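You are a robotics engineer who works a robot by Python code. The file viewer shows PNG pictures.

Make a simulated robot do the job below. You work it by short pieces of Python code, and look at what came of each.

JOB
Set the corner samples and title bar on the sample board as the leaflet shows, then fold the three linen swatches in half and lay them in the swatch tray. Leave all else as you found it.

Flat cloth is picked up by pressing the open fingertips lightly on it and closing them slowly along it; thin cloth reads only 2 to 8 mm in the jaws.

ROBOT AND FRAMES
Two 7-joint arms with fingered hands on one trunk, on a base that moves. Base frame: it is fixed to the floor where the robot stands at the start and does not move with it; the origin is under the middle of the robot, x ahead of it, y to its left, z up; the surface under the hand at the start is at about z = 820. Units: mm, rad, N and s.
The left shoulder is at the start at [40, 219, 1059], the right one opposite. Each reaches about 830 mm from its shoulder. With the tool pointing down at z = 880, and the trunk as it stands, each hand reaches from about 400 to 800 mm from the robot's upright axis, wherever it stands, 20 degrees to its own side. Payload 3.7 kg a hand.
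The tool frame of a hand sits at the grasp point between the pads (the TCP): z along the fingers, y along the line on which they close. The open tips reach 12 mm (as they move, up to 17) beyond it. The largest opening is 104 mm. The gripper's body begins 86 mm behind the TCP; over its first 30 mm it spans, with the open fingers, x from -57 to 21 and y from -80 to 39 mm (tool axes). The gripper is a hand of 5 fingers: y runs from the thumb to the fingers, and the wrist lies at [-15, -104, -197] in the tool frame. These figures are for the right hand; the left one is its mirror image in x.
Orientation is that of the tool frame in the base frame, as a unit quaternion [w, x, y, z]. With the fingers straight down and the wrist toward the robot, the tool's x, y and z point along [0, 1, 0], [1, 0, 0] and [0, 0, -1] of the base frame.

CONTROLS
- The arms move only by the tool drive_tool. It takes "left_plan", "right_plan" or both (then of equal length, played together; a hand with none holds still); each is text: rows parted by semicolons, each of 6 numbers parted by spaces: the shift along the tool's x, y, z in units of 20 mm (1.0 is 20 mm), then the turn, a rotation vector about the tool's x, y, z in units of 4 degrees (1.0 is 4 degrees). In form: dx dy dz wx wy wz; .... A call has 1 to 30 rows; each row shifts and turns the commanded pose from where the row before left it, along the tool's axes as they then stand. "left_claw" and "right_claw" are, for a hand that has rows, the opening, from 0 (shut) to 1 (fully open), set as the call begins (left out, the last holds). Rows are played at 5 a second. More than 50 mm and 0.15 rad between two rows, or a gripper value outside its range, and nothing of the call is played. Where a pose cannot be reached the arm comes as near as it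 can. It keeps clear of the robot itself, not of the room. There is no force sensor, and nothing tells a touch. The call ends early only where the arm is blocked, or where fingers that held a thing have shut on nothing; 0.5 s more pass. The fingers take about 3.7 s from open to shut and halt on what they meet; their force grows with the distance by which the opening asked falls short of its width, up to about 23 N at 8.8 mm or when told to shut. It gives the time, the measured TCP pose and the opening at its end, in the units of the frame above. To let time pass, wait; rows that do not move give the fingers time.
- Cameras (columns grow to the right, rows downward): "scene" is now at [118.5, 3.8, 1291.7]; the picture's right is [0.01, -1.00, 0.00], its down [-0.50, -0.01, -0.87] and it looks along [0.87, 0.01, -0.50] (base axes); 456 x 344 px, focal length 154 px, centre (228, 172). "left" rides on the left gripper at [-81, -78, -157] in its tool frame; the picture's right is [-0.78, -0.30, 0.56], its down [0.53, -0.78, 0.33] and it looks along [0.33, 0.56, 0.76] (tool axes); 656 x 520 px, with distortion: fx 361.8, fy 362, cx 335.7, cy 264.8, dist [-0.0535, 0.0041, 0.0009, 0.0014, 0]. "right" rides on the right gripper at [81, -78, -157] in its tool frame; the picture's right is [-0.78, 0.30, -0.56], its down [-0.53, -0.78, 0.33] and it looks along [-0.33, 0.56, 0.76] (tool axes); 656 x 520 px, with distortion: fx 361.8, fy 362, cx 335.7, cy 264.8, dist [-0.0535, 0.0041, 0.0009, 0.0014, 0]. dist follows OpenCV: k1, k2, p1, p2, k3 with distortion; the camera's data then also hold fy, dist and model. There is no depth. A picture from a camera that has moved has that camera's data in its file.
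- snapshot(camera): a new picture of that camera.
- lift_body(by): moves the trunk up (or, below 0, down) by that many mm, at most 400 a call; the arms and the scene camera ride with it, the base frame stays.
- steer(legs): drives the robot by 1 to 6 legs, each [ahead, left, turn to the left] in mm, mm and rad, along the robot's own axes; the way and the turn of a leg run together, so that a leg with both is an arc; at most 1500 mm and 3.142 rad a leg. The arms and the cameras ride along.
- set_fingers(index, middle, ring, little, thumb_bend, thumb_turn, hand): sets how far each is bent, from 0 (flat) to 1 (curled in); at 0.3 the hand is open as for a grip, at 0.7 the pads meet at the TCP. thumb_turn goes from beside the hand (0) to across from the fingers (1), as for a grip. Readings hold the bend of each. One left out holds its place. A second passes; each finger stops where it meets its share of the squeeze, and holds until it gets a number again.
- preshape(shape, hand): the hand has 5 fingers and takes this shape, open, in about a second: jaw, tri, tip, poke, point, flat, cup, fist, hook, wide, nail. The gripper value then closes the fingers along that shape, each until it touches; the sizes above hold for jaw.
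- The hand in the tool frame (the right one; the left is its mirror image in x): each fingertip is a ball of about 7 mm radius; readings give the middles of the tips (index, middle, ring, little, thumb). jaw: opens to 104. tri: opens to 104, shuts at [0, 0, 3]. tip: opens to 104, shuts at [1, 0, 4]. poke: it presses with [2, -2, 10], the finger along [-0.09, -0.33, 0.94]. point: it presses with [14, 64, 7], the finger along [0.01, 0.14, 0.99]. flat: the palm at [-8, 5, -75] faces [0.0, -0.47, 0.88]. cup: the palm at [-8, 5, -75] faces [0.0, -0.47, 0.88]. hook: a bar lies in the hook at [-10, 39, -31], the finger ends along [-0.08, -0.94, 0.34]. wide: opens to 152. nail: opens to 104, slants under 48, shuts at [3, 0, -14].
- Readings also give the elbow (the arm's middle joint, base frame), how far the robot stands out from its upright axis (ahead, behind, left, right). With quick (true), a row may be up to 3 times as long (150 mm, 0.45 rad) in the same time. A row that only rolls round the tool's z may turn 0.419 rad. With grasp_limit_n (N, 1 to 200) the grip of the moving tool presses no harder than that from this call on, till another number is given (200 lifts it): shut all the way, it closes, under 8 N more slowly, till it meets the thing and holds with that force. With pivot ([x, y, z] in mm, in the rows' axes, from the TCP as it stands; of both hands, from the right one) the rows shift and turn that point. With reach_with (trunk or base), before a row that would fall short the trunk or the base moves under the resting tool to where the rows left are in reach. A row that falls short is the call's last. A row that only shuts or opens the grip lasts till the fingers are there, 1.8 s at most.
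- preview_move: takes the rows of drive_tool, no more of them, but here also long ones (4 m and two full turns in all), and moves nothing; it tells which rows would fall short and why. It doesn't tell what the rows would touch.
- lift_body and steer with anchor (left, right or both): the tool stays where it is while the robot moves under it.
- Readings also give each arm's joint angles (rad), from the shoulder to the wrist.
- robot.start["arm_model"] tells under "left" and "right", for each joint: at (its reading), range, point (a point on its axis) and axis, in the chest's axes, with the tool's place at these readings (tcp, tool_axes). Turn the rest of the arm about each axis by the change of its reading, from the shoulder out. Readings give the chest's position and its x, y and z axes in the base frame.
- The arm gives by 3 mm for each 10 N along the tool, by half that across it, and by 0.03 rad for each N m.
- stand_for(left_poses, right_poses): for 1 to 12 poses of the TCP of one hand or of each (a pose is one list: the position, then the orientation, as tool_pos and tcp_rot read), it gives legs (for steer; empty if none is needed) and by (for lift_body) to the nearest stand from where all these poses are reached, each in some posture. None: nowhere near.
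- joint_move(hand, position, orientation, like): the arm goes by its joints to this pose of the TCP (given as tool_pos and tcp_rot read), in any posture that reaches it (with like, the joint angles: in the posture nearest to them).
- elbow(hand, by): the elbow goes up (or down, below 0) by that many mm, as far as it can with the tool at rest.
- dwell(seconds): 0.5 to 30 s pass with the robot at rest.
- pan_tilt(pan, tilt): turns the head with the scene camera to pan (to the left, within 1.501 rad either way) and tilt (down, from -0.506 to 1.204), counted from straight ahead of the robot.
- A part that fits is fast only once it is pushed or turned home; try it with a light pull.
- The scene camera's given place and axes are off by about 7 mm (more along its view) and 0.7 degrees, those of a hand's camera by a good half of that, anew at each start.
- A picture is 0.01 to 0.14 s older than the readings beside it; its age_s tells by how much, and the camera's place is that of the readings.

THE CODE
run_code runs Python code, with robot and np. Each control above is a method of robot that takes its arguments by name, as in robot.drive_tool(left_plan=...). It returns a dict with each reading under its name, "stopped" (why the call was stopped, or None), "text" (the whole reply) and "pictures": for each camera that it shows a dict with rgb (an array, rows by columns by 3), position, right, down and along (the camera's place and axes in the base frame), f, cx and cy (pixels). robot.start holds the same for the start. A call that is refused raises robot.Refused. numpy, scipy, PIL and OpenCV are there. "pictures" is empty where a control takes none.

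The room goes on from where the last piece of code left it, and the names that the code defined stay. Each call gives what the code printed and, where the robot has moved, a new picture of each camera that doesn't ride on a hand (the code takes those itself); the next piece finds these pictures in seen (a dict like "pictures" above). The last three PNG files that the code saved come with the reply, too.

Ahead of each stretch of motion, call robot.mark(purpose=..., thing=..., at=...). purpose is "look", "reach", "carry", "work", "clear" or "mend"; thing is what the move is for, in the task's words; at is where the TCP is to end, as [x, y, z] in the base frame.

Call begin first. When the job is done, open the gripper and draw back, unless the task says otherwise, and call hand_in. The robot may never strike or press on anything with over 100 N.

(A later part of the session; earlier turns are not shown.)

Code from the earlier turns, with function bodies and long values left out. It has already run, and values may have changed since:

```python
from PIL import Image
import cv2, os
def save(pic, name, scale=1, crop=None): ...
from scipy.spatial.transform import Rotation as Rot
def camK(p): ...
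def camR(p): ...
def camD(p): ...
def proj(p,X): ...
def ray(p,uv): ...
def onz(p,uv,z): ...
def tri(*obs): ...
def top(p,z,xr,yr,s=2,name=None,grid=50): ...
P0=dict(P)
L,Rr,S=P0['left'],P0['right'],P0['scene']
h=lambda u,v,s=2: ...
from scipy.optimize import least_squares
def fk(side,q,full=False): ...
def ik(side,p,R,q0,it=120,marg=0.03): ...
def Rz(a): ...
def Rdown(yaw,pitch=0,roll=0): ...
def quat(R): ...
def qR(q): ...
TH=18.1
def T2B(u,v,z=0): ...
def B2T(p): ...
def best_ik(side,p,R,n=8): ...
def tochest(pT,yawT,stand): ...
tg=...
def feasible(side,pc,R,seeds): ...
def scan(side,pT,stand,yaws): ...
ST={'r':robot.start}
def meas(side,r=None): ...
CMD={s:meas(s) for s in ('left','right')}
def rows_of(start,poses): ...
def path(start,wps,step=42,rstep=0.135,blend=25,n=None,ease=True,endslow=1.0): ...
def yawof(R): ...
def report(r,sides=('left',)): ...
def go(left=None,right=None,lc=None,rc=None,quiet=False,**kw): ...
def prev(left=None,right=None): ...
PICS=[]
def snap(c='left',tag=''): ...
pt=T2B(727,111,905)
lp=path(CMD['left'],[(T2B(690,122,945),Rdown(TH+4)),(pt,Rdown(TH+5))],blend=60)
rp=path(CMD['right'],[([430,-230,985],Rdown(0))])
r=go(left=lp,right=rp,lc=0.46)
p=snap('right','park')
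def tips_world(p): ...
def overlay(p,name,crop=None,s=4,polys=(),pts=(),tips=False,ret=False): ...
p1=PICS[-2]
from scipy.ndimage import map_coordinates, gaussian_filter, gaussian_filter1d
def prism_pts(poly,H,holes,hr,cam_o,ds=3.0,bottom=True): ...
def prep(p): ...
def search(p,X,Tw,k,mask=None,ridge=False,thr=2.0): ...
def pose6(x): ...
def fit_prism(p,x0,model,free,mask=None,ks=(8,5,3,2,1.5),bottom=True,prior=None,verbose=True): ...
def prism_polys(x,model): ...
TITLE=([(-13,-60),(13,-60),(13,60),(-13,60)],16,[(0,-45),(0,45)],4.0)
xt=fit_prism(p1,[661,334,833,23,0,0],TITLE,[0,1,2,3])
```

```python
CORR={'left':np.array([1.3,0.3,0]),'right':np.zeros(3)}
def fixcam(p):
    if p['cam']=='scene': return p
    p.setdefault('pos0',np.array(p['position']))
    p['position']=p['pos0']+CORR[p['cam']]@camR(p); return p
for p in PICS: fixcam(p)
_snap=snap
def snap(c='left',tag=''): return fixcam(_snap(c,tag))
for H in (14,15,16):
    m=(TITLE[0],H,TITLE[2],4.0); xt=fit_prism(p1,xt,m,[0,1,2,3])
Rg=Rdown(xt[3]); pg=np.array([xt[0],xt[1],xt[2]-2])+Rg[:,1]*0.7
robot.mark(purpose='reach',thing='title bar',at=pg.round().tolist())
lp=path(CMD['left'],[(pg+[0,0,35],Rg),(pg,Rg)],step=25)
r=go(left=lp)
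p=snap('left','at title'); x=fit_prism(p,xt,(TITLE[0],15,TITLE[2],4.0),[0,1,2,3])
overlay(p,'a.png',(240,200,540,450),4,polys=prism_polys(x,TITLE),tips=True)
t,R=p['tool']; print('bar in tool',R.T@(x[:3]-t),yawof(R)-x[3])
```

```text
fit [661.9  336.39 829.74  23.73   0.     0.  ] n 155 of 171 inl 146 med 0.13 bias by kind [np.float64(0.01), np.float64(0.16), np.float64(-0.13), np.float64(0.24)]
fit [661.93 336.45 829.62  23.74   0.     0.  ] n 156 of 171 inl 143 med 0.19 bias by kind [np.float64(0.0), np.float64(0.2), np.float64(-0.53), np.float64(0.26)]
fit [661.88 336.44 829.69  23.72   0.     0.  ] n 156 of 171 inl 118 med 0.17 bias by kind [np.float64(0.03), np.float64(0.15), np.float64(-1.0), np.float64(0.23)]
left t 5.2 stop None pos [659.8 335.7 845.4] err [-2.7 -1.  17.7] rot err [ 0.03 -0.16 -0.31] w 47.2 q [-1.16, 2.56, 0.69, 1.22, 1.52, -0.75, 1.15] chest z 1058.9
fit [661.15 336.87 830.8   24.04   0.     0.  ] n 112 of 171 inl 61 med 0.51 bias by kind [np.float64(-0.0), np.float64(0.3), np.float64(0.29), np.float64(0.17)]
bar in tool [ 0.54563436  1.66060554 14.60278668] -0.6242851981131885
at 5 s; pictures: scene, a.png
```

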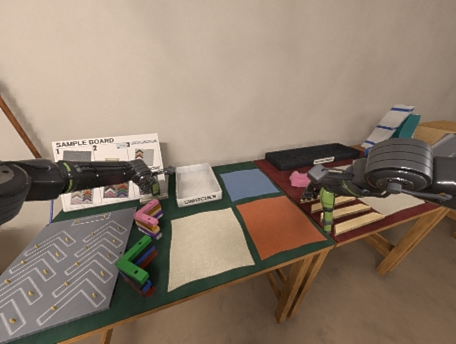

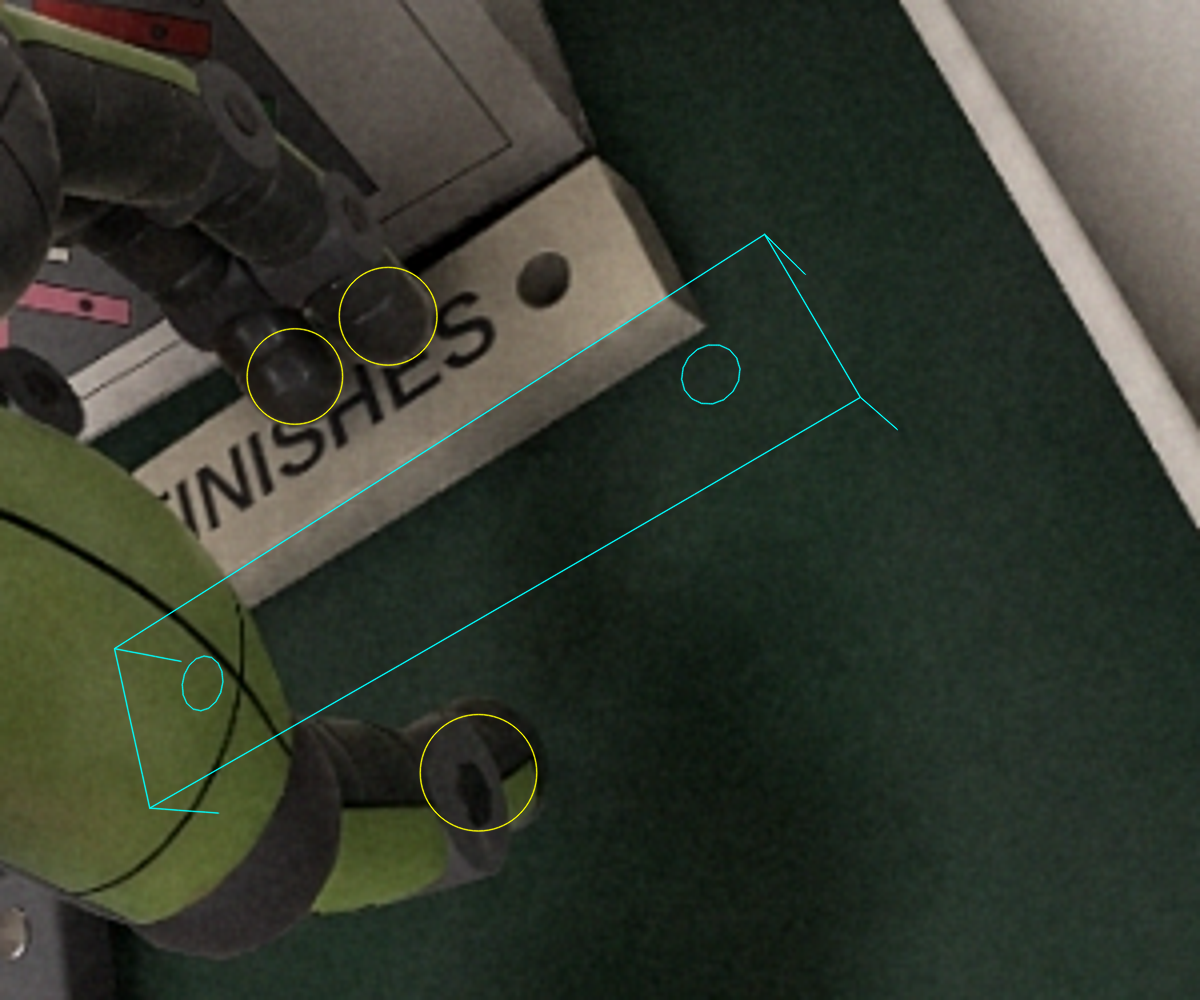

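```python
print(r['text'])
rr=robot.snapshot(camera='left'); print(rr.keys()); print(rr['text'])
print({k:v for k,v in p.items() if k not in('rgb','sm')})
p=snap('left','at title2'); print({k:v for k,v in p.items() if k not in('rgb','sm')})
overlay(p,'a.png',None,2,polys=prism_polys(xt,TITLE),tips=True)
save(snap('scene'),'s.png',5,(0,110,260,290))
```

```text
time_s: 5.2
left_tool_pos: [659.8, 335.7, 845.4]
left_tcp_rot: [0.001, 0.549, 0.836, 0.001]
left_gripper_width: 47.2
left_shape: tri
left_bend: [0.52, 0.52, 0.95, 0.96, 0.52, 1.0]
left_fingertips: [[-9.0, 30.8, 4.4], [8.1, 30.6, 3.6], [25.8, -7.0, -55.2], [35.8, -8.5, -61.7], [0.3, -32.7, 3.1]]
left_joint angles: [-1.155, 2.557, 0.688, 1.216, 1.518, -0.749, 1.148]
left_elbow: [294.8, 383.8, 1155.1]
left hand out of reach, approached as far as the arm can: row 4 (row 4: joint 1, 2 at its end (1 is at the shoulder); short by 8.0 mm and 0.0 rad)
right_tool_pos: [429.2, -231.2, 985.6]
right_tcp_rot: [0.0, 0.707, 0.707, 0.0]
right_gripper_width: 103.7
right_shape: jaw
right_bend: [0.3, 0.3, 0.3, 0.3, 0.3, 0.97]
right_fingertips: [[6.3, 57.8, 2.9], [-10.8, 59.2, 3.9], [-28.1, 59.1, 0.4], [-43.6, 56.5, -19.2], [0.3, -58.8, 2.3]]
right_joint angles: [1.967, 1.122, -1.55, 2.211, -1.782, 1.471, -2.042]
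right_elbow: [182.9, -496.0, 1120.0]
left joints allow a turn about the tool's z of: [0.349, 0.0]
trunk travel left (down, up): [-297.0, 175.0]
robot x, y, heading: [0.2, 0.8, 0.001]
stands out: [720.0, 400.0, 460.0, 560.0]
chest position: [2.2, -0.3, 1058.9]
chest axes: [[1.0, 0.0, -0.0018], [0.0, 1.0, 0.0002], [0.0018, -0.0002, 1.0]]
head pan, tilt: [0.014, 0.52]
dict_keys(['stopped', 'text', 'taken', 'pictures'])
taken
{'position': array([ 620.47348,  229.37591, 1001.2755 ]), 'right': array([ 0.0391, -0.8296, -0.5569]), 'down': array([-0.9245,  0.1813, -0.3351]), 'along': array([ 0.379,  0.528, -0.76 ]), 'f': 361.8, 'cx': 335.7, 'cy': 264.8, 'fy': 362.0, 'dist': array([-0.0535,  0.0041,  0.0009,  0.0014,  0.    ]), 'model': 'radial', 'age_s': 0.03, 'tag': 'at title', 'cam': 'left', 'tool': (array([659.8, 335.7, 845.4]), array([[-3.97376185e-01,  9.17651622e-01,  2.76917202e-03],
       [ 9.17655621e-01,  3.97376185e-01,  5.73828425e-04],
       [-5.73828425e-04,  2.76917202e-03, -9.99996001e-01]])), 'tips': array([[ -9. ,  30.8,   4.4],
       [  8.1,  30.6,   3.6],
       [ 25.8,  -7. , -55.2],
       [ 35.8,  -8.5, -61.7],
       [  0.3, -32.7,   3.1]]), 'q': [-1.155, 2.557, 0.688, 1.216, 1.518, -0.749, 1.148], 'pos0': array([ 620.7,  230.4, 1002.1])}
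{'position': array([ 620.47348,  229.37591, 1001.2755 ]), 'right': array([ 0.0391, -0.8296, -0.5569]), 'down': array([-0.9245,  0.1813, -0.3351]), 'along': array([ 0.379,  0.528, -0.76 ]), 'f': 361.8, 'cx': 335.7, 'cy': 264.8, 'fy': 362.0, 'dist': array([-0.0535,  0.0041,  0.0009,  0.0014,  0.    ]), 'model': 'radial', 'age_s': 0.03, 'tag': 'at title2', 'cam': 'left', 'tool': (array([659.8, 335.7, 845.4]), array([[-3.97376185e-01,  9.17651622e-01,  2.76917202e-03],
       [ 9.17655621e-01,  3.97376185e-01,  5.73828425e-04],
       [-5.73828425e-04,  2.76917202e-03, -9.99996001e-01]])), 'tips': array([[ -9. ,  30.8,   4.4],
       [  8.1,  30.6,   3.6],
       [ 25.8,  -7. , -55.2],
       [ 35.8,  -8.5, -61.7],
       [  0.3, -32.7,   3.1]]), 'q': [-1.155, 2.557, 0.688, 1.216, 1.518, -0.749, 1.148], 'pos0': array([ 620.7,  230.4, 1002.1])}
at 5 s; pictures: a.png, s.png
```

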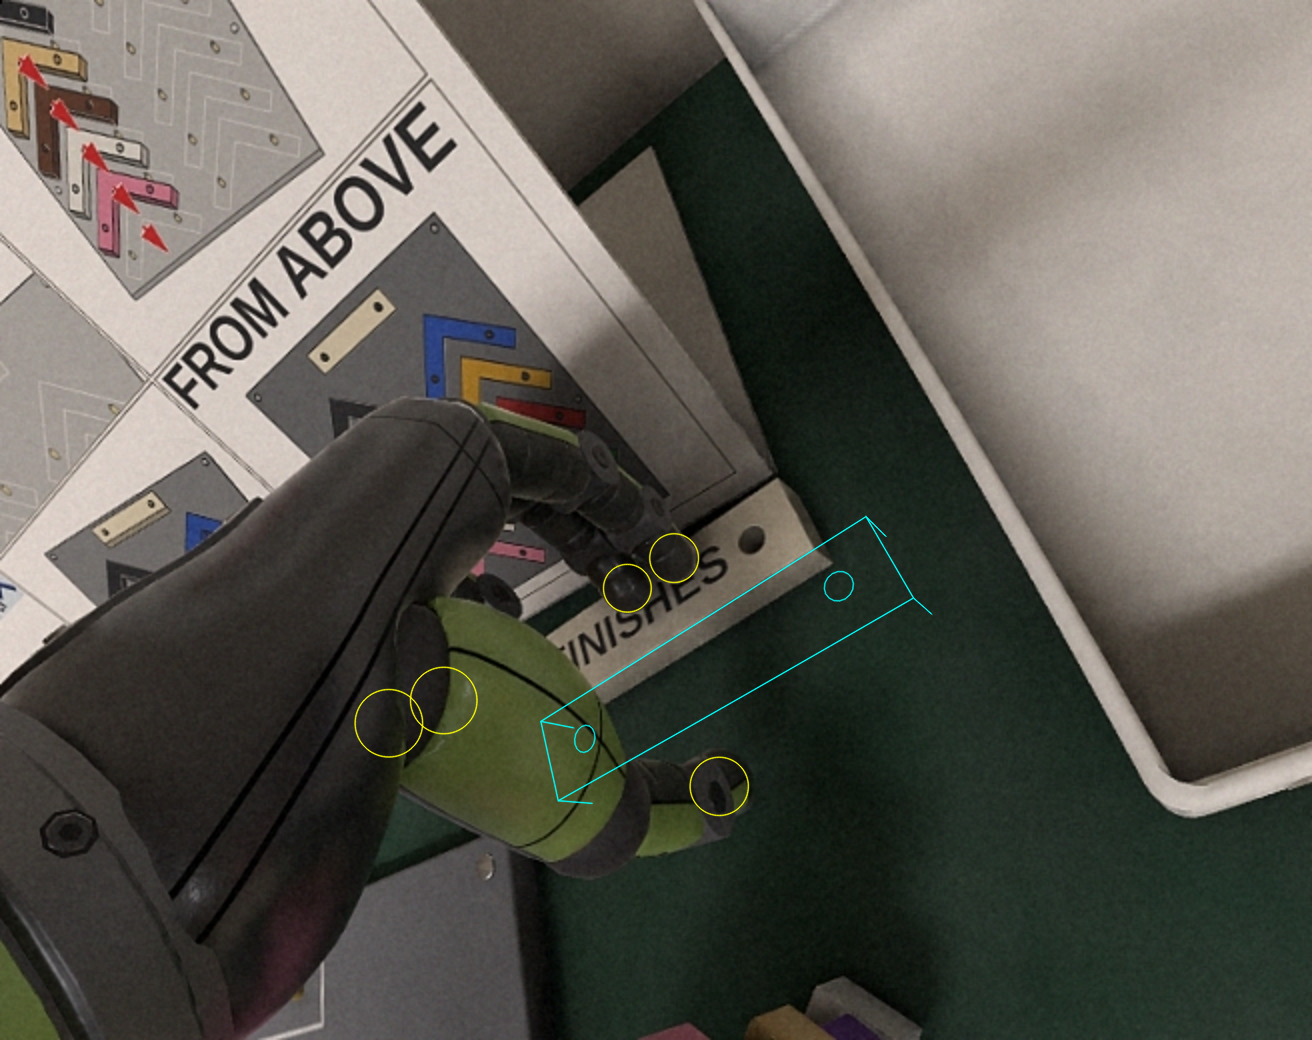

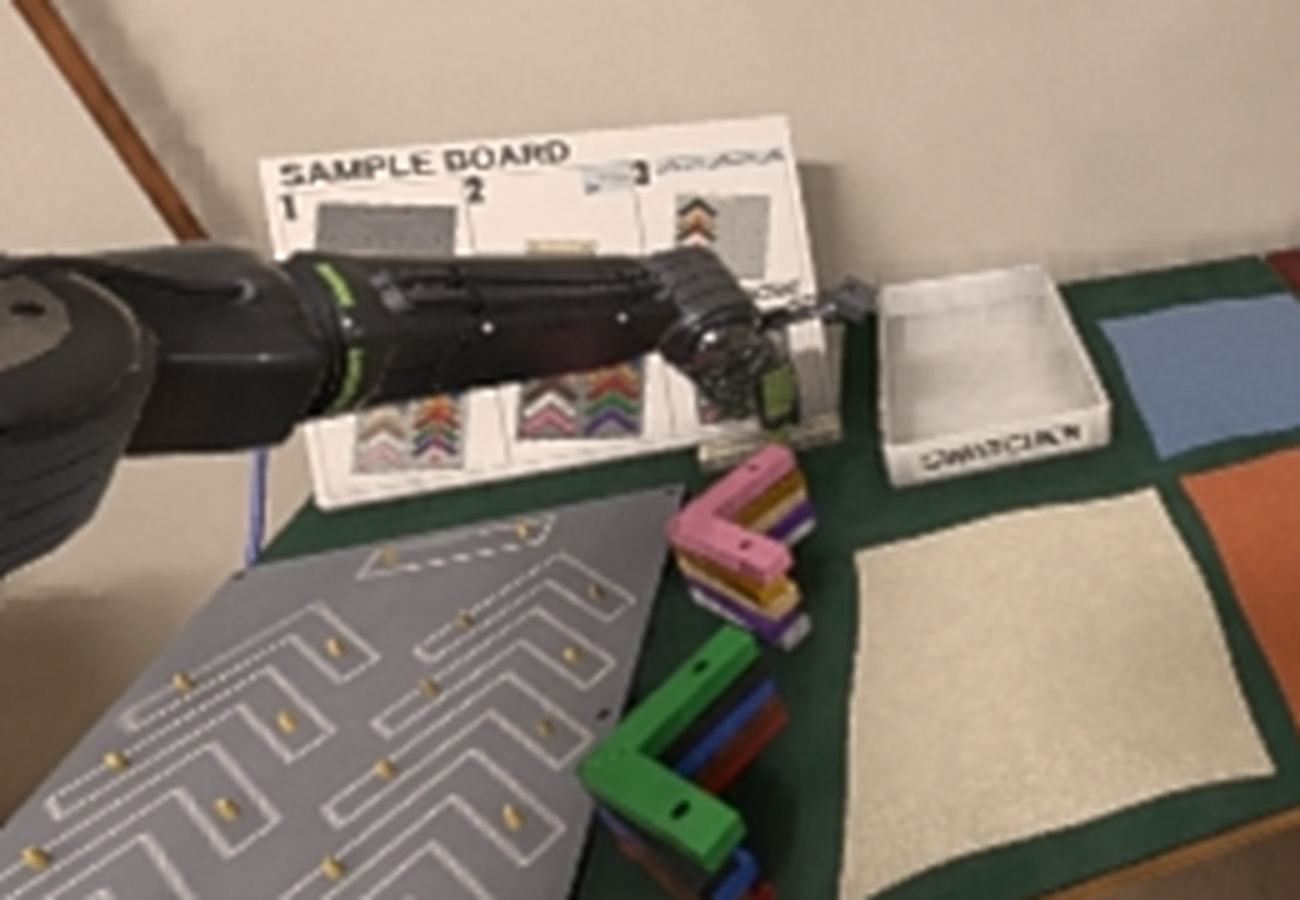

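```python
p2=p
print('leaflet corner',tri((p1,h(837,532)),(p2,h(776,472))))
print('leaflet back corner',tri((p1,h(709,235)),(p2,h(653,147))))
print('tray corner',tri((p1,h(1142,778)),(p2,h(1170,783))))
print('hole',tri((p1,h(892,628)),(p2,h(751,540))))
for z in (830,840,850): print(z,onz(p2,h(751,540),z),onz(p1,h(892,628),z))
print(onz(p1,h(837,532),817),onz(p2,h(776,472),817))
save(p2,'a.png',6,(250,210,450,380))
save(P0['scene'],'b.png',12,(125,175,195,235)); save(PICS[-1],'c.png',12,(125,175,195,235))
```

```text
leaflet corner (array([718.7, 313.5, 827.4]), [0.1, 0.1])
leaflet back corner (array([902.8, 375.7, 819.1]), [0.3, 0.3])
tray corner (array([627.1, 229.9, 887. ]), [0.1, 0.1])
hole (array([649.5, 263. , 937.6]), [0.5, 0.5])
830 [697.37713115 320.62463241 830.        ] [679.69776633 295.35632771 830.        ]
840 [692.88707559 315.29703316 840.        ] [676.93291339 292.31866215 840.        ]
850 [688.39702002 309.96943392 850.        ] [674.16806045 289.28099659 850.        ]
[723.29561489 317.38258419 817.        ] [724.46205618 318.64463894 817.        ]
at 5 s; pictures: a.png, b.png, c.png
```

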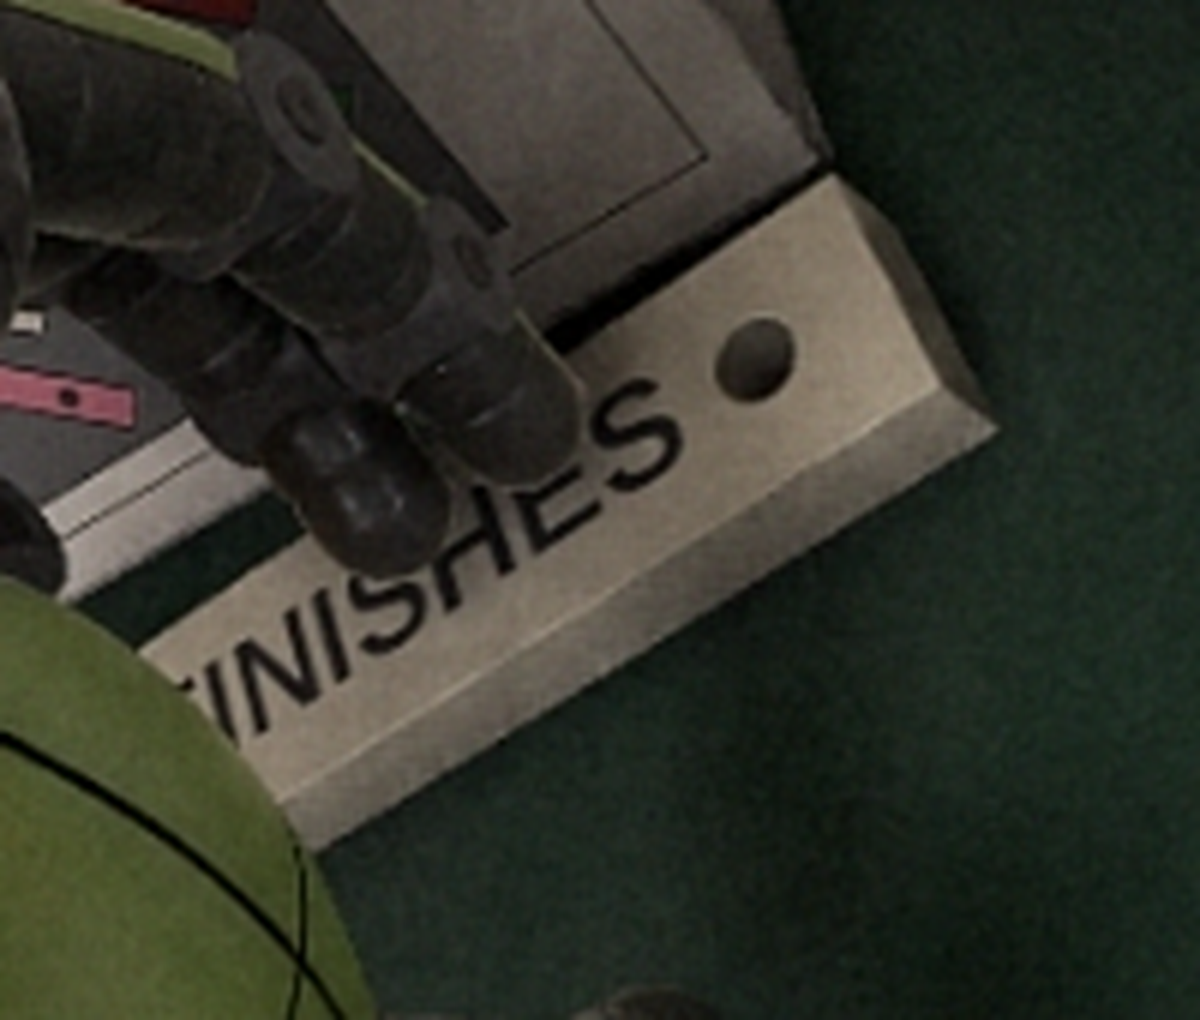

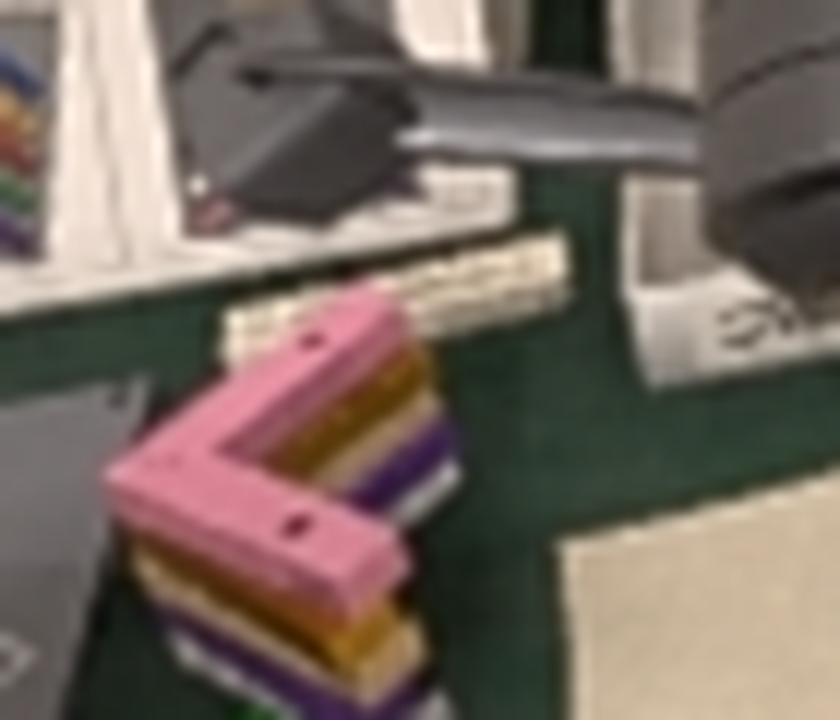

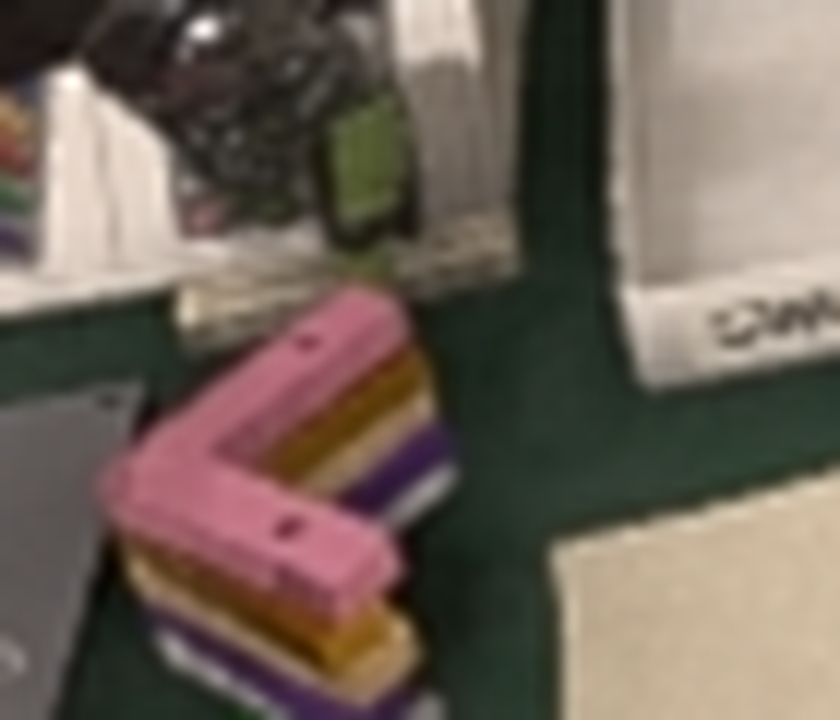

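```python
TITLE=(TITLE[0],14,TITLE[2],4.0)
x0=np.array([679.6,361.7,830,23.7,0,0])
xt=fit_prism(p2,x0,TITLE,[0,1,2,3],prior=[50,50,1.5,20,1,1])
overlay(p2,'a.png',(250,210,450,380),6,polys=prism_polys(xt,TITLE))
print('bar T',B2T(xt[:3]),'leaflet corner',B2T(onz(p2,h(776,472),817)),B2T(onz(p1,h(580,668),817)))
qn=np.array(ST['r']['left_joint angles'])
tg['title']=([757,127,828],5)
for zc in (1059,1000,960,920):
    print(zc)
    for k,(pp,y) in tg.items():
        pc,R=tochest(pp,y,(0,0,-18.1,zc)); q,e=ik('left',pc,R,[-0.8,2.3,0.7,1.5,1.5,-0.9,1.0],marg=0.05); pts=fk('left',q,True)[2]
        print('   ',k,round(e),q.round(2),'elbow',(pts[3]+[0,0,zc]).round())
```

```text
fit [679.54 361.92 829.43  23.96   0.     0.  ] n 138 of 171 inl 119 med 0.24 bias by kind [np.float64(0.02), np.float64(0.33), np.float64(-0.17), np.float64(0.32)]
bar T [758.35258003 132.89003178 829.4271323 ] leaflet corner [787.60796011  77.8034571  817.        ] [785.6198249  208.22426563 817.        ]
1059
    A_top 0 [-0.97  2.52  0.76  1.63  1.43 -1.38  2.  ] elbow [ 266.  391. 1199.]
    A_bot 1 [-1.1   2.52  0.75  1.64  1.32 -1.31  2.1 ] elbow [ 282.  392. 1167.]
    B_top 0 [-0.69  2.45  0.68  2.31  1.49 -1.48  2.47] elbow [ 212.  408. 1246.]
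    B_bot 0 [-0.9   2.48  0.65  2.31  1.3  -1.44  2.62] elbow [ 250.  403. 1208.]
    title 33 [-1.1   2.52  0.54  1.27  1.5  -0.55  1.2 ] elbow [ 282.  394. 1164.]
    titleT 0 [-0.96  1.96  0.6   1.31  1.62 -0.65  0.46] elbow [ 157.  506. 1123.]
    R5 0 [-0.55  0.98  0.81  2.37  1.39 -1.4  -0.1 ] elbow [-36. 488. 912.]
    R1 0 [-1.01  1.88  0.78  1.53  2.01 -0.72 -0.43] elbow [ 140.  515. 1107.]
    L5 0 [-0.58  0.84  1.15  1.97  1.55 -1.64 -0.66] elbow [-63. 466. 891.]
    L1 0 [-0.98  1.75  0.75  1.15  2.3  -0.97 -0.98] elbow [ 105.  527. 1087.]
1000
    A_top 0 [-0.87  2.52  0.8   1.59  1.5  -1.46  1.89] elbow [ 251.  391. 1162.]
    A_bot 0 [-0.98  2.52  0.76  1.63  1.42 -1.37  2.01] elbow [ 267.  391. 1137.]
    B_top 0 [-0.52  2.44  0.71  2.27  1.64 -1.53  2.32] elbow [ 178.  410. 1212.]
    B_bot 0 [-0.71  2.46  0.67  2.32  1.47 -1.47  2.49] elbow [ 216.  408. 1184.]
    title 16 [-1.1   2.52  0.7   1.16  1.61 -0.74  0.99] elbow [ 282.  392. 1108.]
    titleT 0 [-0.83  1.96  0.63  1.31  1.65 -0.81  0.4 ] elbow [ 147.  506. 1078.]
    R5 0 [-0.36  1.05  0.87  2.36  1.52 -1.58 -0.01] elbow [  1. 500. 862.]
    R1 0 [-0.88  1.88  0.81  1.53  2.   -0.87 -0.38] elbow [ 133.  515. 1061.]
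    L5 0 [-0.43  0.92  1.22  1.96  1.59 -1.83 -0.54] elbow [-28. 482. 839.]
    L1 0 [-0.84  1.75  0.78  1.14  2.19 -1.12 -0.89] elbow [ 101.  527. 1038.]
960
    A_top 0 [-0.83  2.52  0.85  1.54  1.54 -1.54  1.82] elbow [ 243.  390. 1132.]
    A_bot 0 [-0.91  2.52  0.78  1.61  1.48 -1.43  1.94] elbow [ 257.  391. 1114.]
    B_top 0 [-0.43  2.45  0.73  2.21  1.74 -1.58  2.21] elbow [ 158.  410. 1184.]
    B_bot 0 [-0.59  2.45  0.69  2.29  1.58 -1.5   2.38] elbow [ 192.  410. 1162.]
    title 9 [-1.1   2.52  0.83  1.09  1.63 -0.88  0.89] elbow [ 282.  391. 1069.]
    titleT 0 [-0.77  1.98  0.66  1.28  1.67 -0.9   0.36] elbow [ 145.  504. 1049.]
    R5 0 [-0.23  1.13  0.88  2.33  1.62 -1.66  0.06] elbow [ 24. 511. 842.]
    R1 0 [-0.81  1.9   0.83  1.5   2.01 -0.97 -0.36] elbow [ 132.  513. 1031.]
    L5 0 [-0.32  1.    1.23  1.93  1.62 -1.94 -0.47] elbow [ -3. 495. 813.]
    L1 0 [-0.76  1.78  0.81  1.11  2.16 -1.21 -0.84] elbow [ 103.  525. 1009.]
920
    A_top 0 [-0.81  2.52  0.93  1.48  1.54 -1.62  1.74] elbow [ 240.  390. 1097.]
    A_bot 0 [-0.85  2.52  0.81  1.58  1.52 -1.49  1.86] elbow [ 248.  391. 1086.]
    B_top 0 [-0.35  2.46  0.75  2.14  1.81 -1.63  2.11] elbow [ 140.  407. 1155.]
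    B_bot 0 [-0.49  2.44  0.72  2.25  1.68 -1.55  2.28] elbow [ 170.  410. 1136.]
    title 6 [-1.1   2.52  0.96  1.02  1.61 -1.    0.81] elbow [ 282.  389. 1032.]
    titleT 0 [-0.71  2.01  0.69  1.23  1.71 -0.99  0.32] elbow [ 146.  499. 1021.]
    R5 0 [-0.13  1.24  0.88  2.28  1.71 -1.7   0.12] elbow [ 41. 522. 832.]
    R1 0 [-0.75  1.93  0.86  1.46  2.03 -1.06 -0.36] elbow [ 134.  509. 1004.]
    L5 0 [-0.35  1.11  1.3   1.89  1.7  -1.96 -0.4 ] elbow [  2. 510. 804.]
    L1 0 [-0.71  1.82  0.83  1.06  2.15 -1.3  -0.82] elbow [109. 521. 983.]
at 5 s; pictures: a.png
```

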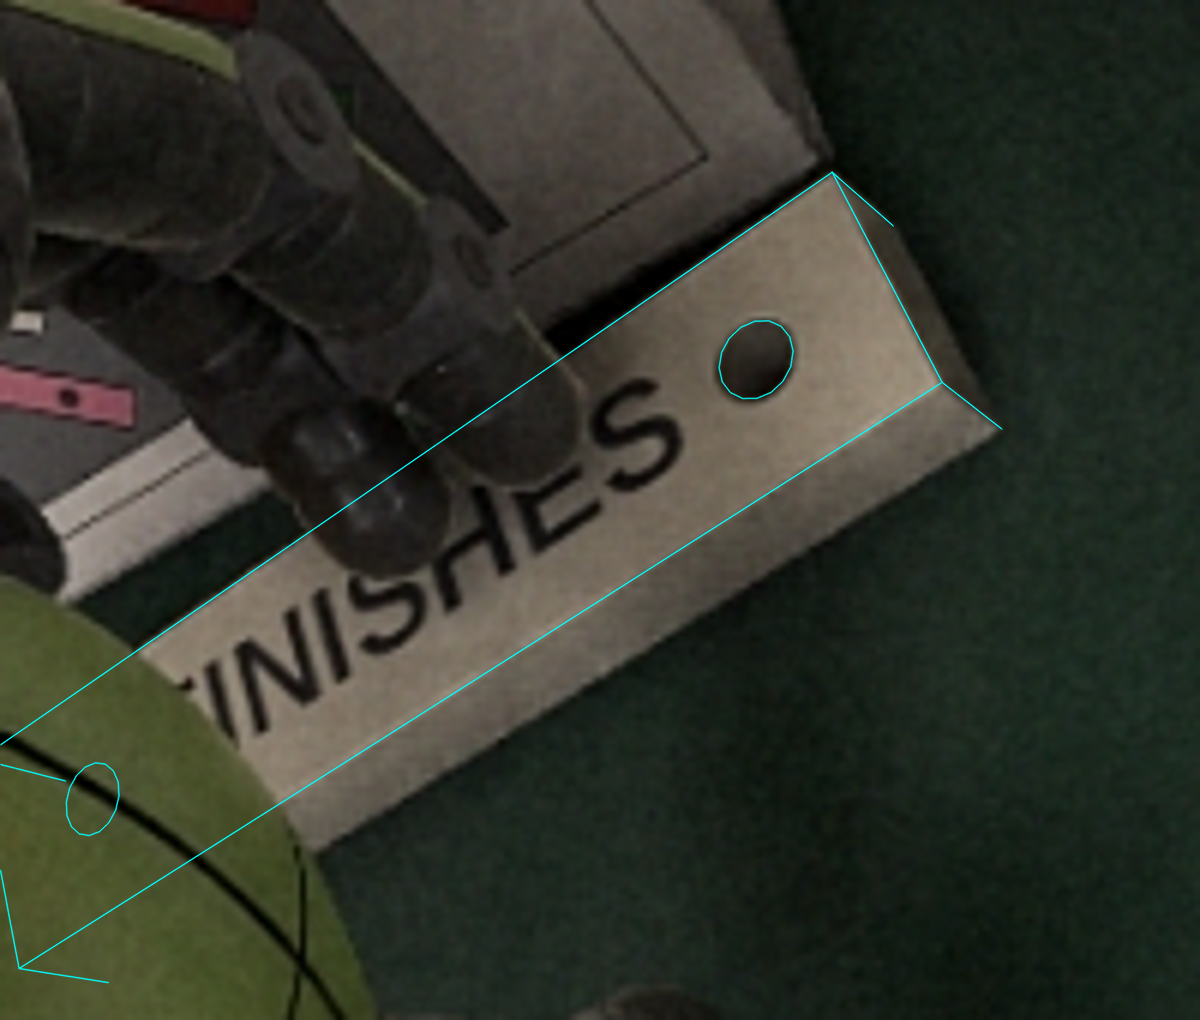

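```python
def on_toolx(p,uv,x):
    t,R=p['tool']; o=R.T@(p['position']-t); d=R.T@ray(p,uv)[0]; return (o+d*(x-o[0])/d[0]).round(1)
print('47: DIP',on_toolx(p2,h(654,503),-16),'PIP',on_toolx(p2,h(598,455),-17),'thumb IP',on_toolx(p2,h(714,798),-9))
print('104: DIP',on_toolx(L,h(626,468),-14),'PIP',on_toolx(L,h(583,448),-15),'thumb IP',on_toolx(L,h(738,855),-9))
print('leaflet edge pts',[B2T(tri((p1,h(*a)),(p2,h(*b)))[0]).round() for a,b in [((579,235),(428,75)),((573,333),(434,212))]])
for zc in (1000,980,960):
  for pit in (0,4,6):
    pc,R=tochest([755,133,828],6,(0,0,-18.1,zc)); R=R@Rot.from_euler('x',-pit,degrees=True).as_matrix()
    q,e=ik('left',pc,R,[-0.8,2.3,0.7,1.5,1.5,-0.9,1.0],marg=0.02); print(zc,pit,R[:,2].round(2),round(e,1),q.round(2))
```

```text
47: DIP [-16.   39.3 -10.5] PIP [-17.   43.1 -34.5] thumb IP [ -9.  -40.7 -18.7]
104: DIP [-14.   50.3 -16.6] PIP [-15.   44.6 -38.1] thumb IP [ -9.  -52.8 -17.7]
leaflet edge pts [array([849.,  86., 943.]), array([840., 108., 923.])]
1000 0 [ 0.  0. -1.] 4.8 [-1.13  2.55  0.72  1.09  1.65 -0.79  0.95]
1000 4 [ 0.06  0.03 -1.  ] 0.0 [-1.13  2.53  0.73  1.14  1.52 -0.77  1.07]
1000 6 [ 0.1   0.04 -0.99] 0.0 [-1.12  2.53  0.7   1.19  1.45 -0.74  1.15]
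980 0 [ 0.  0. -1.] 1.3 [-1.13  2.55  0.78  1.05  1.66 -0.86  0.9 ]
980 4 [ 0.06  0.03 -1.  ] 0.0 [-1.1   2.53  0.74  1.14  1.55 -0.8   1.03]
980 6 [ 0.1   0.04 -0.99] 0.0 [-1.09  2.52  0.72  1.18  1.48 -0.77  1.1 ]
960 0 [ 0.  0. -1.] 0.0 [-1.12  2.55  0.83  1.02  1.66 -0.91  0.86]
960 4 [ 0.06  0.03 -1.  ] 0.0 [-1.07  2.53  0.75  1.12  1.58 -0.83  0.99]
960 6 [ 0.1   0.04 -0.99] 0.0 [-1.06  2.52  0.73  1.17  1.51 -0.81  1.06]
at 5 s; pictures: none, as the robot has not moved
```

```python
robot.mark(purpose='mend',thing='title bar',at=[663,354,828])
r=robot.lift_body(by=-95,anchor='left'); ST['r']=r; print(r['text'])
CMD={s:meas(s) for s in ('left','right')}
p3=snap('left','title3'); xt=fit_prism(p3,xt,TITLE,[0,1,2,3],prior=[50,50,1.5,20,1,1])
overlay(p3,'a.png',(250,210,450,380),6,polys=prism_polys(xt,TITLE))
print(B2T(xt[:3]))
Rg=Rdown(xt[3],pitch=-2); yv=Rdown(xt[3])[:,1]
pg=np.array([xt[0],xt[1],xt[2]-1.2])+yv*(13+7+2-30.8)
lp=path(CMD['left'],[(pg+[0,0,15],Rg),(pg,Rg)],step=10,blend=4)
print(pg,prev(left=lp))
```

```text
time_s: 7.3
left_tool_pos: [660.1, 336.0, 846.7]
left_tcp_rot: [0.001, 0.549, 0.836, 0.0]
left_gripper_width: 47.2
left_shape: tri
left_bend: [0.52, 0.52, 0.95, 0.96, 0.52, 1.0]
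left_fingertips: [[-9.0, 30.8, 4.4], [8.1, 30.6, 3.6], [25.8, -7.0, -55.2], [35.8, -8.5, -61.7], [0.3, -32.7, 3.1]]
left_joint angles: [-1.012, 2.55, 0.756, 1.175, 1.656, -0.915, 0.967]
left_elbow: [277.0, 384.9, 1095.9]
right_tool_pos: [429.1, -230.9, 891.3]
right_tcp_rot: [0.0, 0.707, 0.707, 0.0]
right_gripper_width: 103.7
right_shape: jaw
right_bend: [0.3, 0.3, 0.3, 0.3, 0.3, 0.97]
right_fingertips: [[6.3, 57.8, 2.9], [-10.8, 59.2, 3.9], [-28.1, 59.1, 0.4], [-43.6, 56.5, -19.2], [0.3, -58.8, 2.3]]
right_joint angles: [1.965, 1.121, -1.545, 2.21, -1.78, 1.475, -2.044]
right_elbow: [183.9, -496.0, 1025.1]
trunk travel left (down, up): [-202.0, 270.0]
robot x, y, heading: [0.2, 0.8, 0.001]
stands out: [720.0, 440.0, 460.0, 560.0]
chest position: [1.3, -0.1, 964.0]
chest axes: [[1.0, 0.0, -0.0014], [0.0, 1.0, 0.0002], [0.0014, -0.0002, 1.0]]
head pan, tilt: [0.014, 0.52]
fit [679.46 361.32 829.86  23.81   0.     0.  ] n 143 of 171 inl 120 med 0.3 bias by kind [np.float64(-0.06), np.float64(0.18), np.float64(-0.32), np.float64(0.29)]
[758.09469127 132.34799068 829.86443855]
[671.41254304 357.76830631 828.66443855] every row is in reach
left fingertips at the last pose, as now bent (base frame): [[704.0, 362.0, 825.0], [697.0, 378.0, 825.0], [653.0, 377.0, 882.0], [647.0, 386.0, 889.0], [642.0, 345.0, 823.0]]
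at 7 s; pictures: scene, a.png
```

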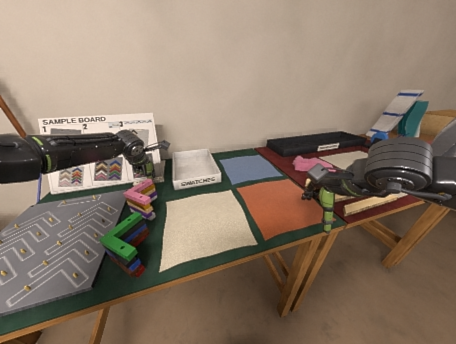

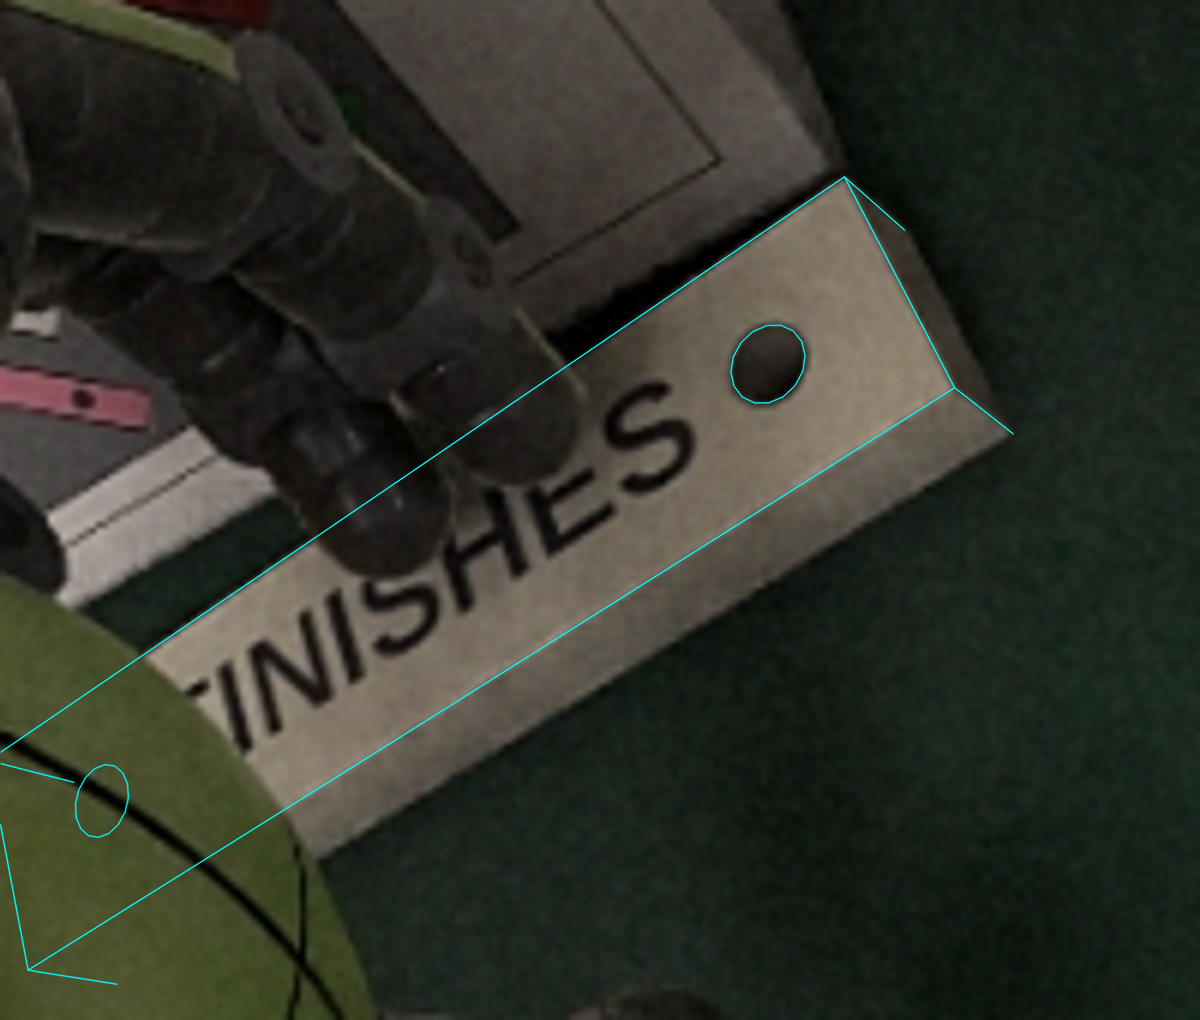

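```python
_go=go
def go(*a,**k):
    r=_go(*a,**k)
    bad=[l for l in r['text'].split('\n') if 'out of reach' in l or 'block' in l or 'shut on' in l or 'short' in l]
    if bad:
        print('!!',bad)
        for s in ('left','right'):
            if k.get(s) is not None: CMD[s]=meas(s,r)
    r['bad']=bad
    return r
robot.mark(purpose='reach',thing='title bar',at=pg.round().tolist())
r=go(left=lp)
p=snap('left','at title'); x=fit_prism(p,xt,TITLE,[0,1,2,3],prior=[50,50,1.5,20,1,1])
overlay(p,'a.png',(230,180,470,420),5,polys=prism_polys(x,TITLE),tips=True)
t,R=p['tool']; print('bar in tool',R.T@(x[:3]-t),yawof(R)-x[3])
```

```text
left t 8.8 stop None pos [671.4 357.6 831.7] err [-0.  -0.2  3. ] rot err [-0.18 -0.36  0.11] w 47.8 q [-1.06, 2.54, 0.74, 1.13, 1.63, -0.85, 0.96] chest z 964.1
fit [679.98 361.29 829.28  23.88   0.     0.  ] n 150 of 171 inl 129 med 0.22 bias by kind [np.float64(0.04), np.float64(0.26), np.float64(-0.12), np.float64(0.29)]
bar in tool [-0.08930748  9.2422928   2.78561427] 0.045490851785576325
at 9 s; pictures: scene, a.png
```

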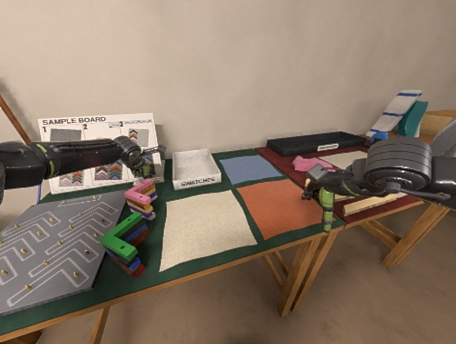

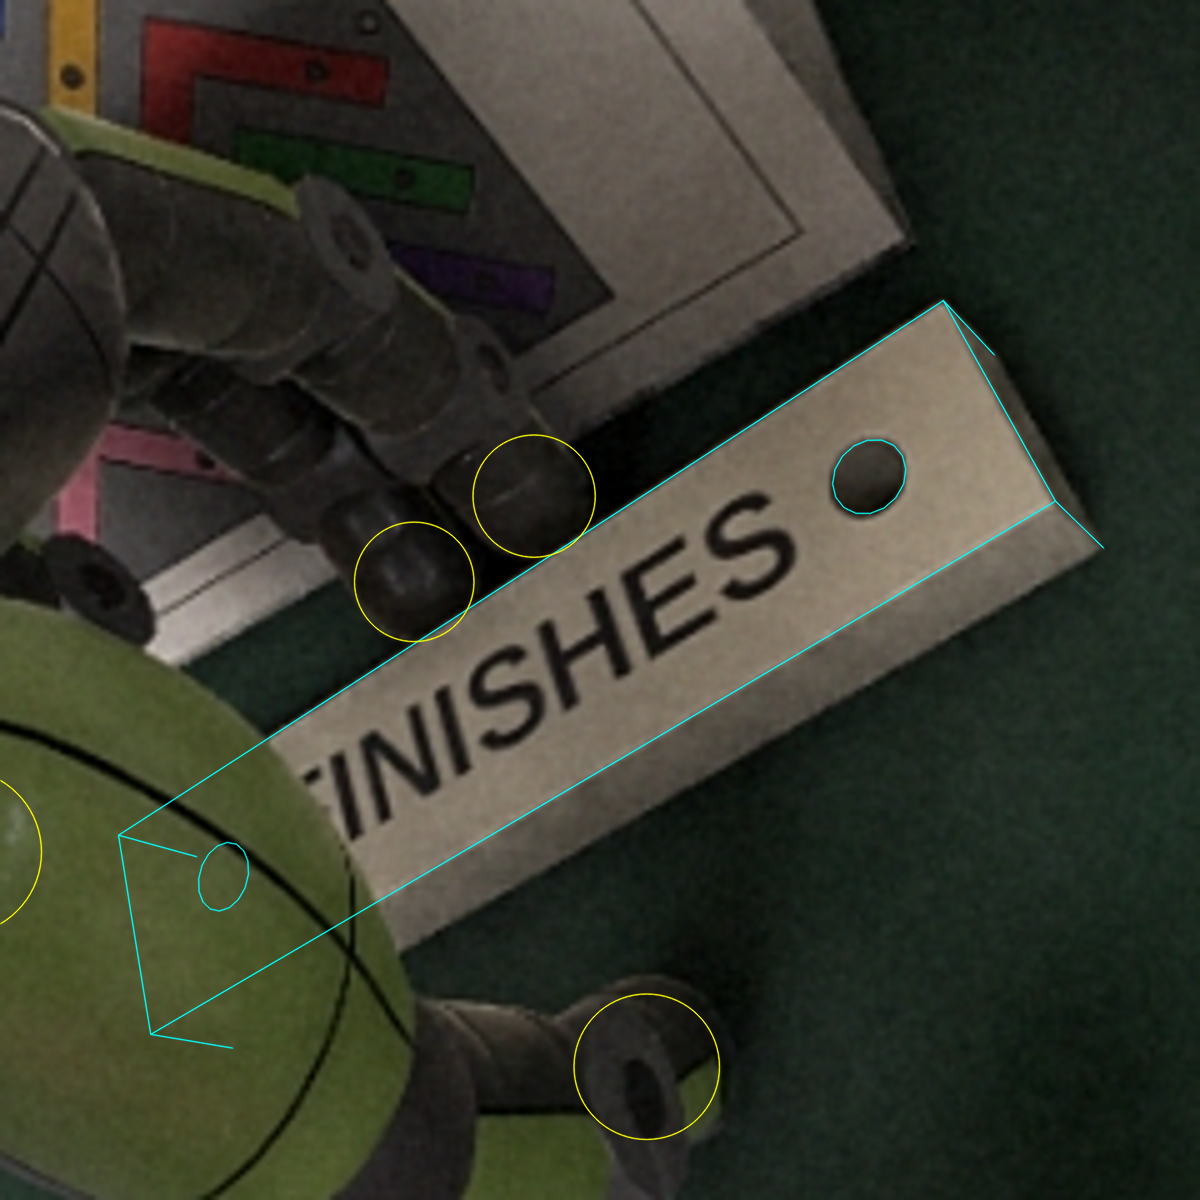

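```python
print(r['text'])
print(onz(p,((910+.5)/5-.5+230,(240+.5)/5-.5+180),817))
```

```text
time_s: 8.8
left_tool_pos: [671.4, 357.6, 831.7]
left_tcp_rot: [0.013, 0.545, 0.838, 0.015]
left_gripper_width: 47.8
left_shape: tri
left_bend: [0.52, 0.53, 0.95, 0.96, 0.52, 1.0]
left_fingertips: [[-9.0, 30.8, 4.4], [9.0, 29.7, 3.7], [25.8, -7.0, -55.2], [35.8, -8.5, -61.7], [0.3, -32.7, 3.1]]
left_joint angles: [-1.058, 2.536, 0.742, 1.129, 1.627, -0.848, 0.962]
left_elbow: [281.1, 388.0, 1084.0]
right_tool_pos: [428.8, -231.3, 891.1]
right_tcp_rot: [0.0, 0.707, 0.707, 0.0]
right_gripper_width: 103.7
right_shape: jaw
right_bend: [0.3, 0.3, 0.3, 0.3, 0.3, 0.97]
right_fingertips: [[6.3, 57.8, 2.9], [-10.8, 59.2, 3.9], [-28.1, 59.1, 0.4], [-43.6, 56.5, -19.2], [0.3, -58.8, 2.3]]
right_joint angles: [1.963, 1.119, -1.546, 2.208, -1.782, 1.473, -2.044]
right_elbow: [183.9, -496.0, 1025.1]
left joints allow a turn about the tool's z of: [0.873, -0.175]
trunk travel left (down, up): [-202.0, 270.0]
robot x, y, heading: [0.2, 0.8, 0.001]
stands out: [730.0, 440.0, 460.0, 560.0]
chest position: [0.4, -0.6, 964.1]
chest axes: [[1.0, 0.0, -0.0004], [0.0, 1.0, 0.0006], [0.0004, -0.0006, 1.0]]
head pan, tilt: [0.014, 0.52]
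[731.73054231 320.34022127 817.        ]
at 9 s; pictures: none, as the robot has not moved
```

```python
pg2=pg-yv*4
r=go(left=[(pg2,Rg)])
print(r['left_fingertips'])
p=snap('left','at title'); x=fit_prism(p,x,TITLE,[0,1,2,3],prior=[50,50,1.5,20,1,1])
t,R=p['tool']; b=R.T@(x[:3]-t); print('bar in tool',b,yawof(R)-x[3])
if b[2]<1.2:
    r=go(left=[CMD['left']],lc=0)
    print(r['left_fingertips'],r['left_bend'])
    p=snap('left','title held'); x=fit_prism(p,[*(t+R@[0,-0.5,b[2]]),x[3],0,0],TITLE,range(6),prior=[50,50,2,20,3,3])
    t,R=p['tool']; print('bar in tool',R.T@(x[:3]-t),yawof(R)-x[3])
overlay(p,'a.png',(230,180,470,420),5,polys=prism_polys(x,TITLE),tips=True)
```

```text
left t 9.5 stop None pos [668.7 356.6 831.4] err [0.9 0.4 2.7] rot err [-0.31 -0.14  0.11] w 47.6 q [-1.05, 2.53, 0.74, 1.15, 1.62, -0.85, 0.97] chest z 964.0
[[-9.0, 30.8, 4.4], [8.7, 31.7, 4.5], [25.8, -7.0, -55.2], [35.8, -8.5, -61.7], [0.6, -29.8, 3.3]]
fit [680.05 361.46 829.39  23.86   0.     0.  ] n 150 of 171 inl 126 med 0.23 bias by kind [np.float64(0.01), np.float64(0.28), np.float64(-0.15), np.float64(0.27)]
bar in tool [-0.15019888 12.2641555   2.43915306] 0.06881635376813122
at 9 s; pictures: scene, a.png
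```

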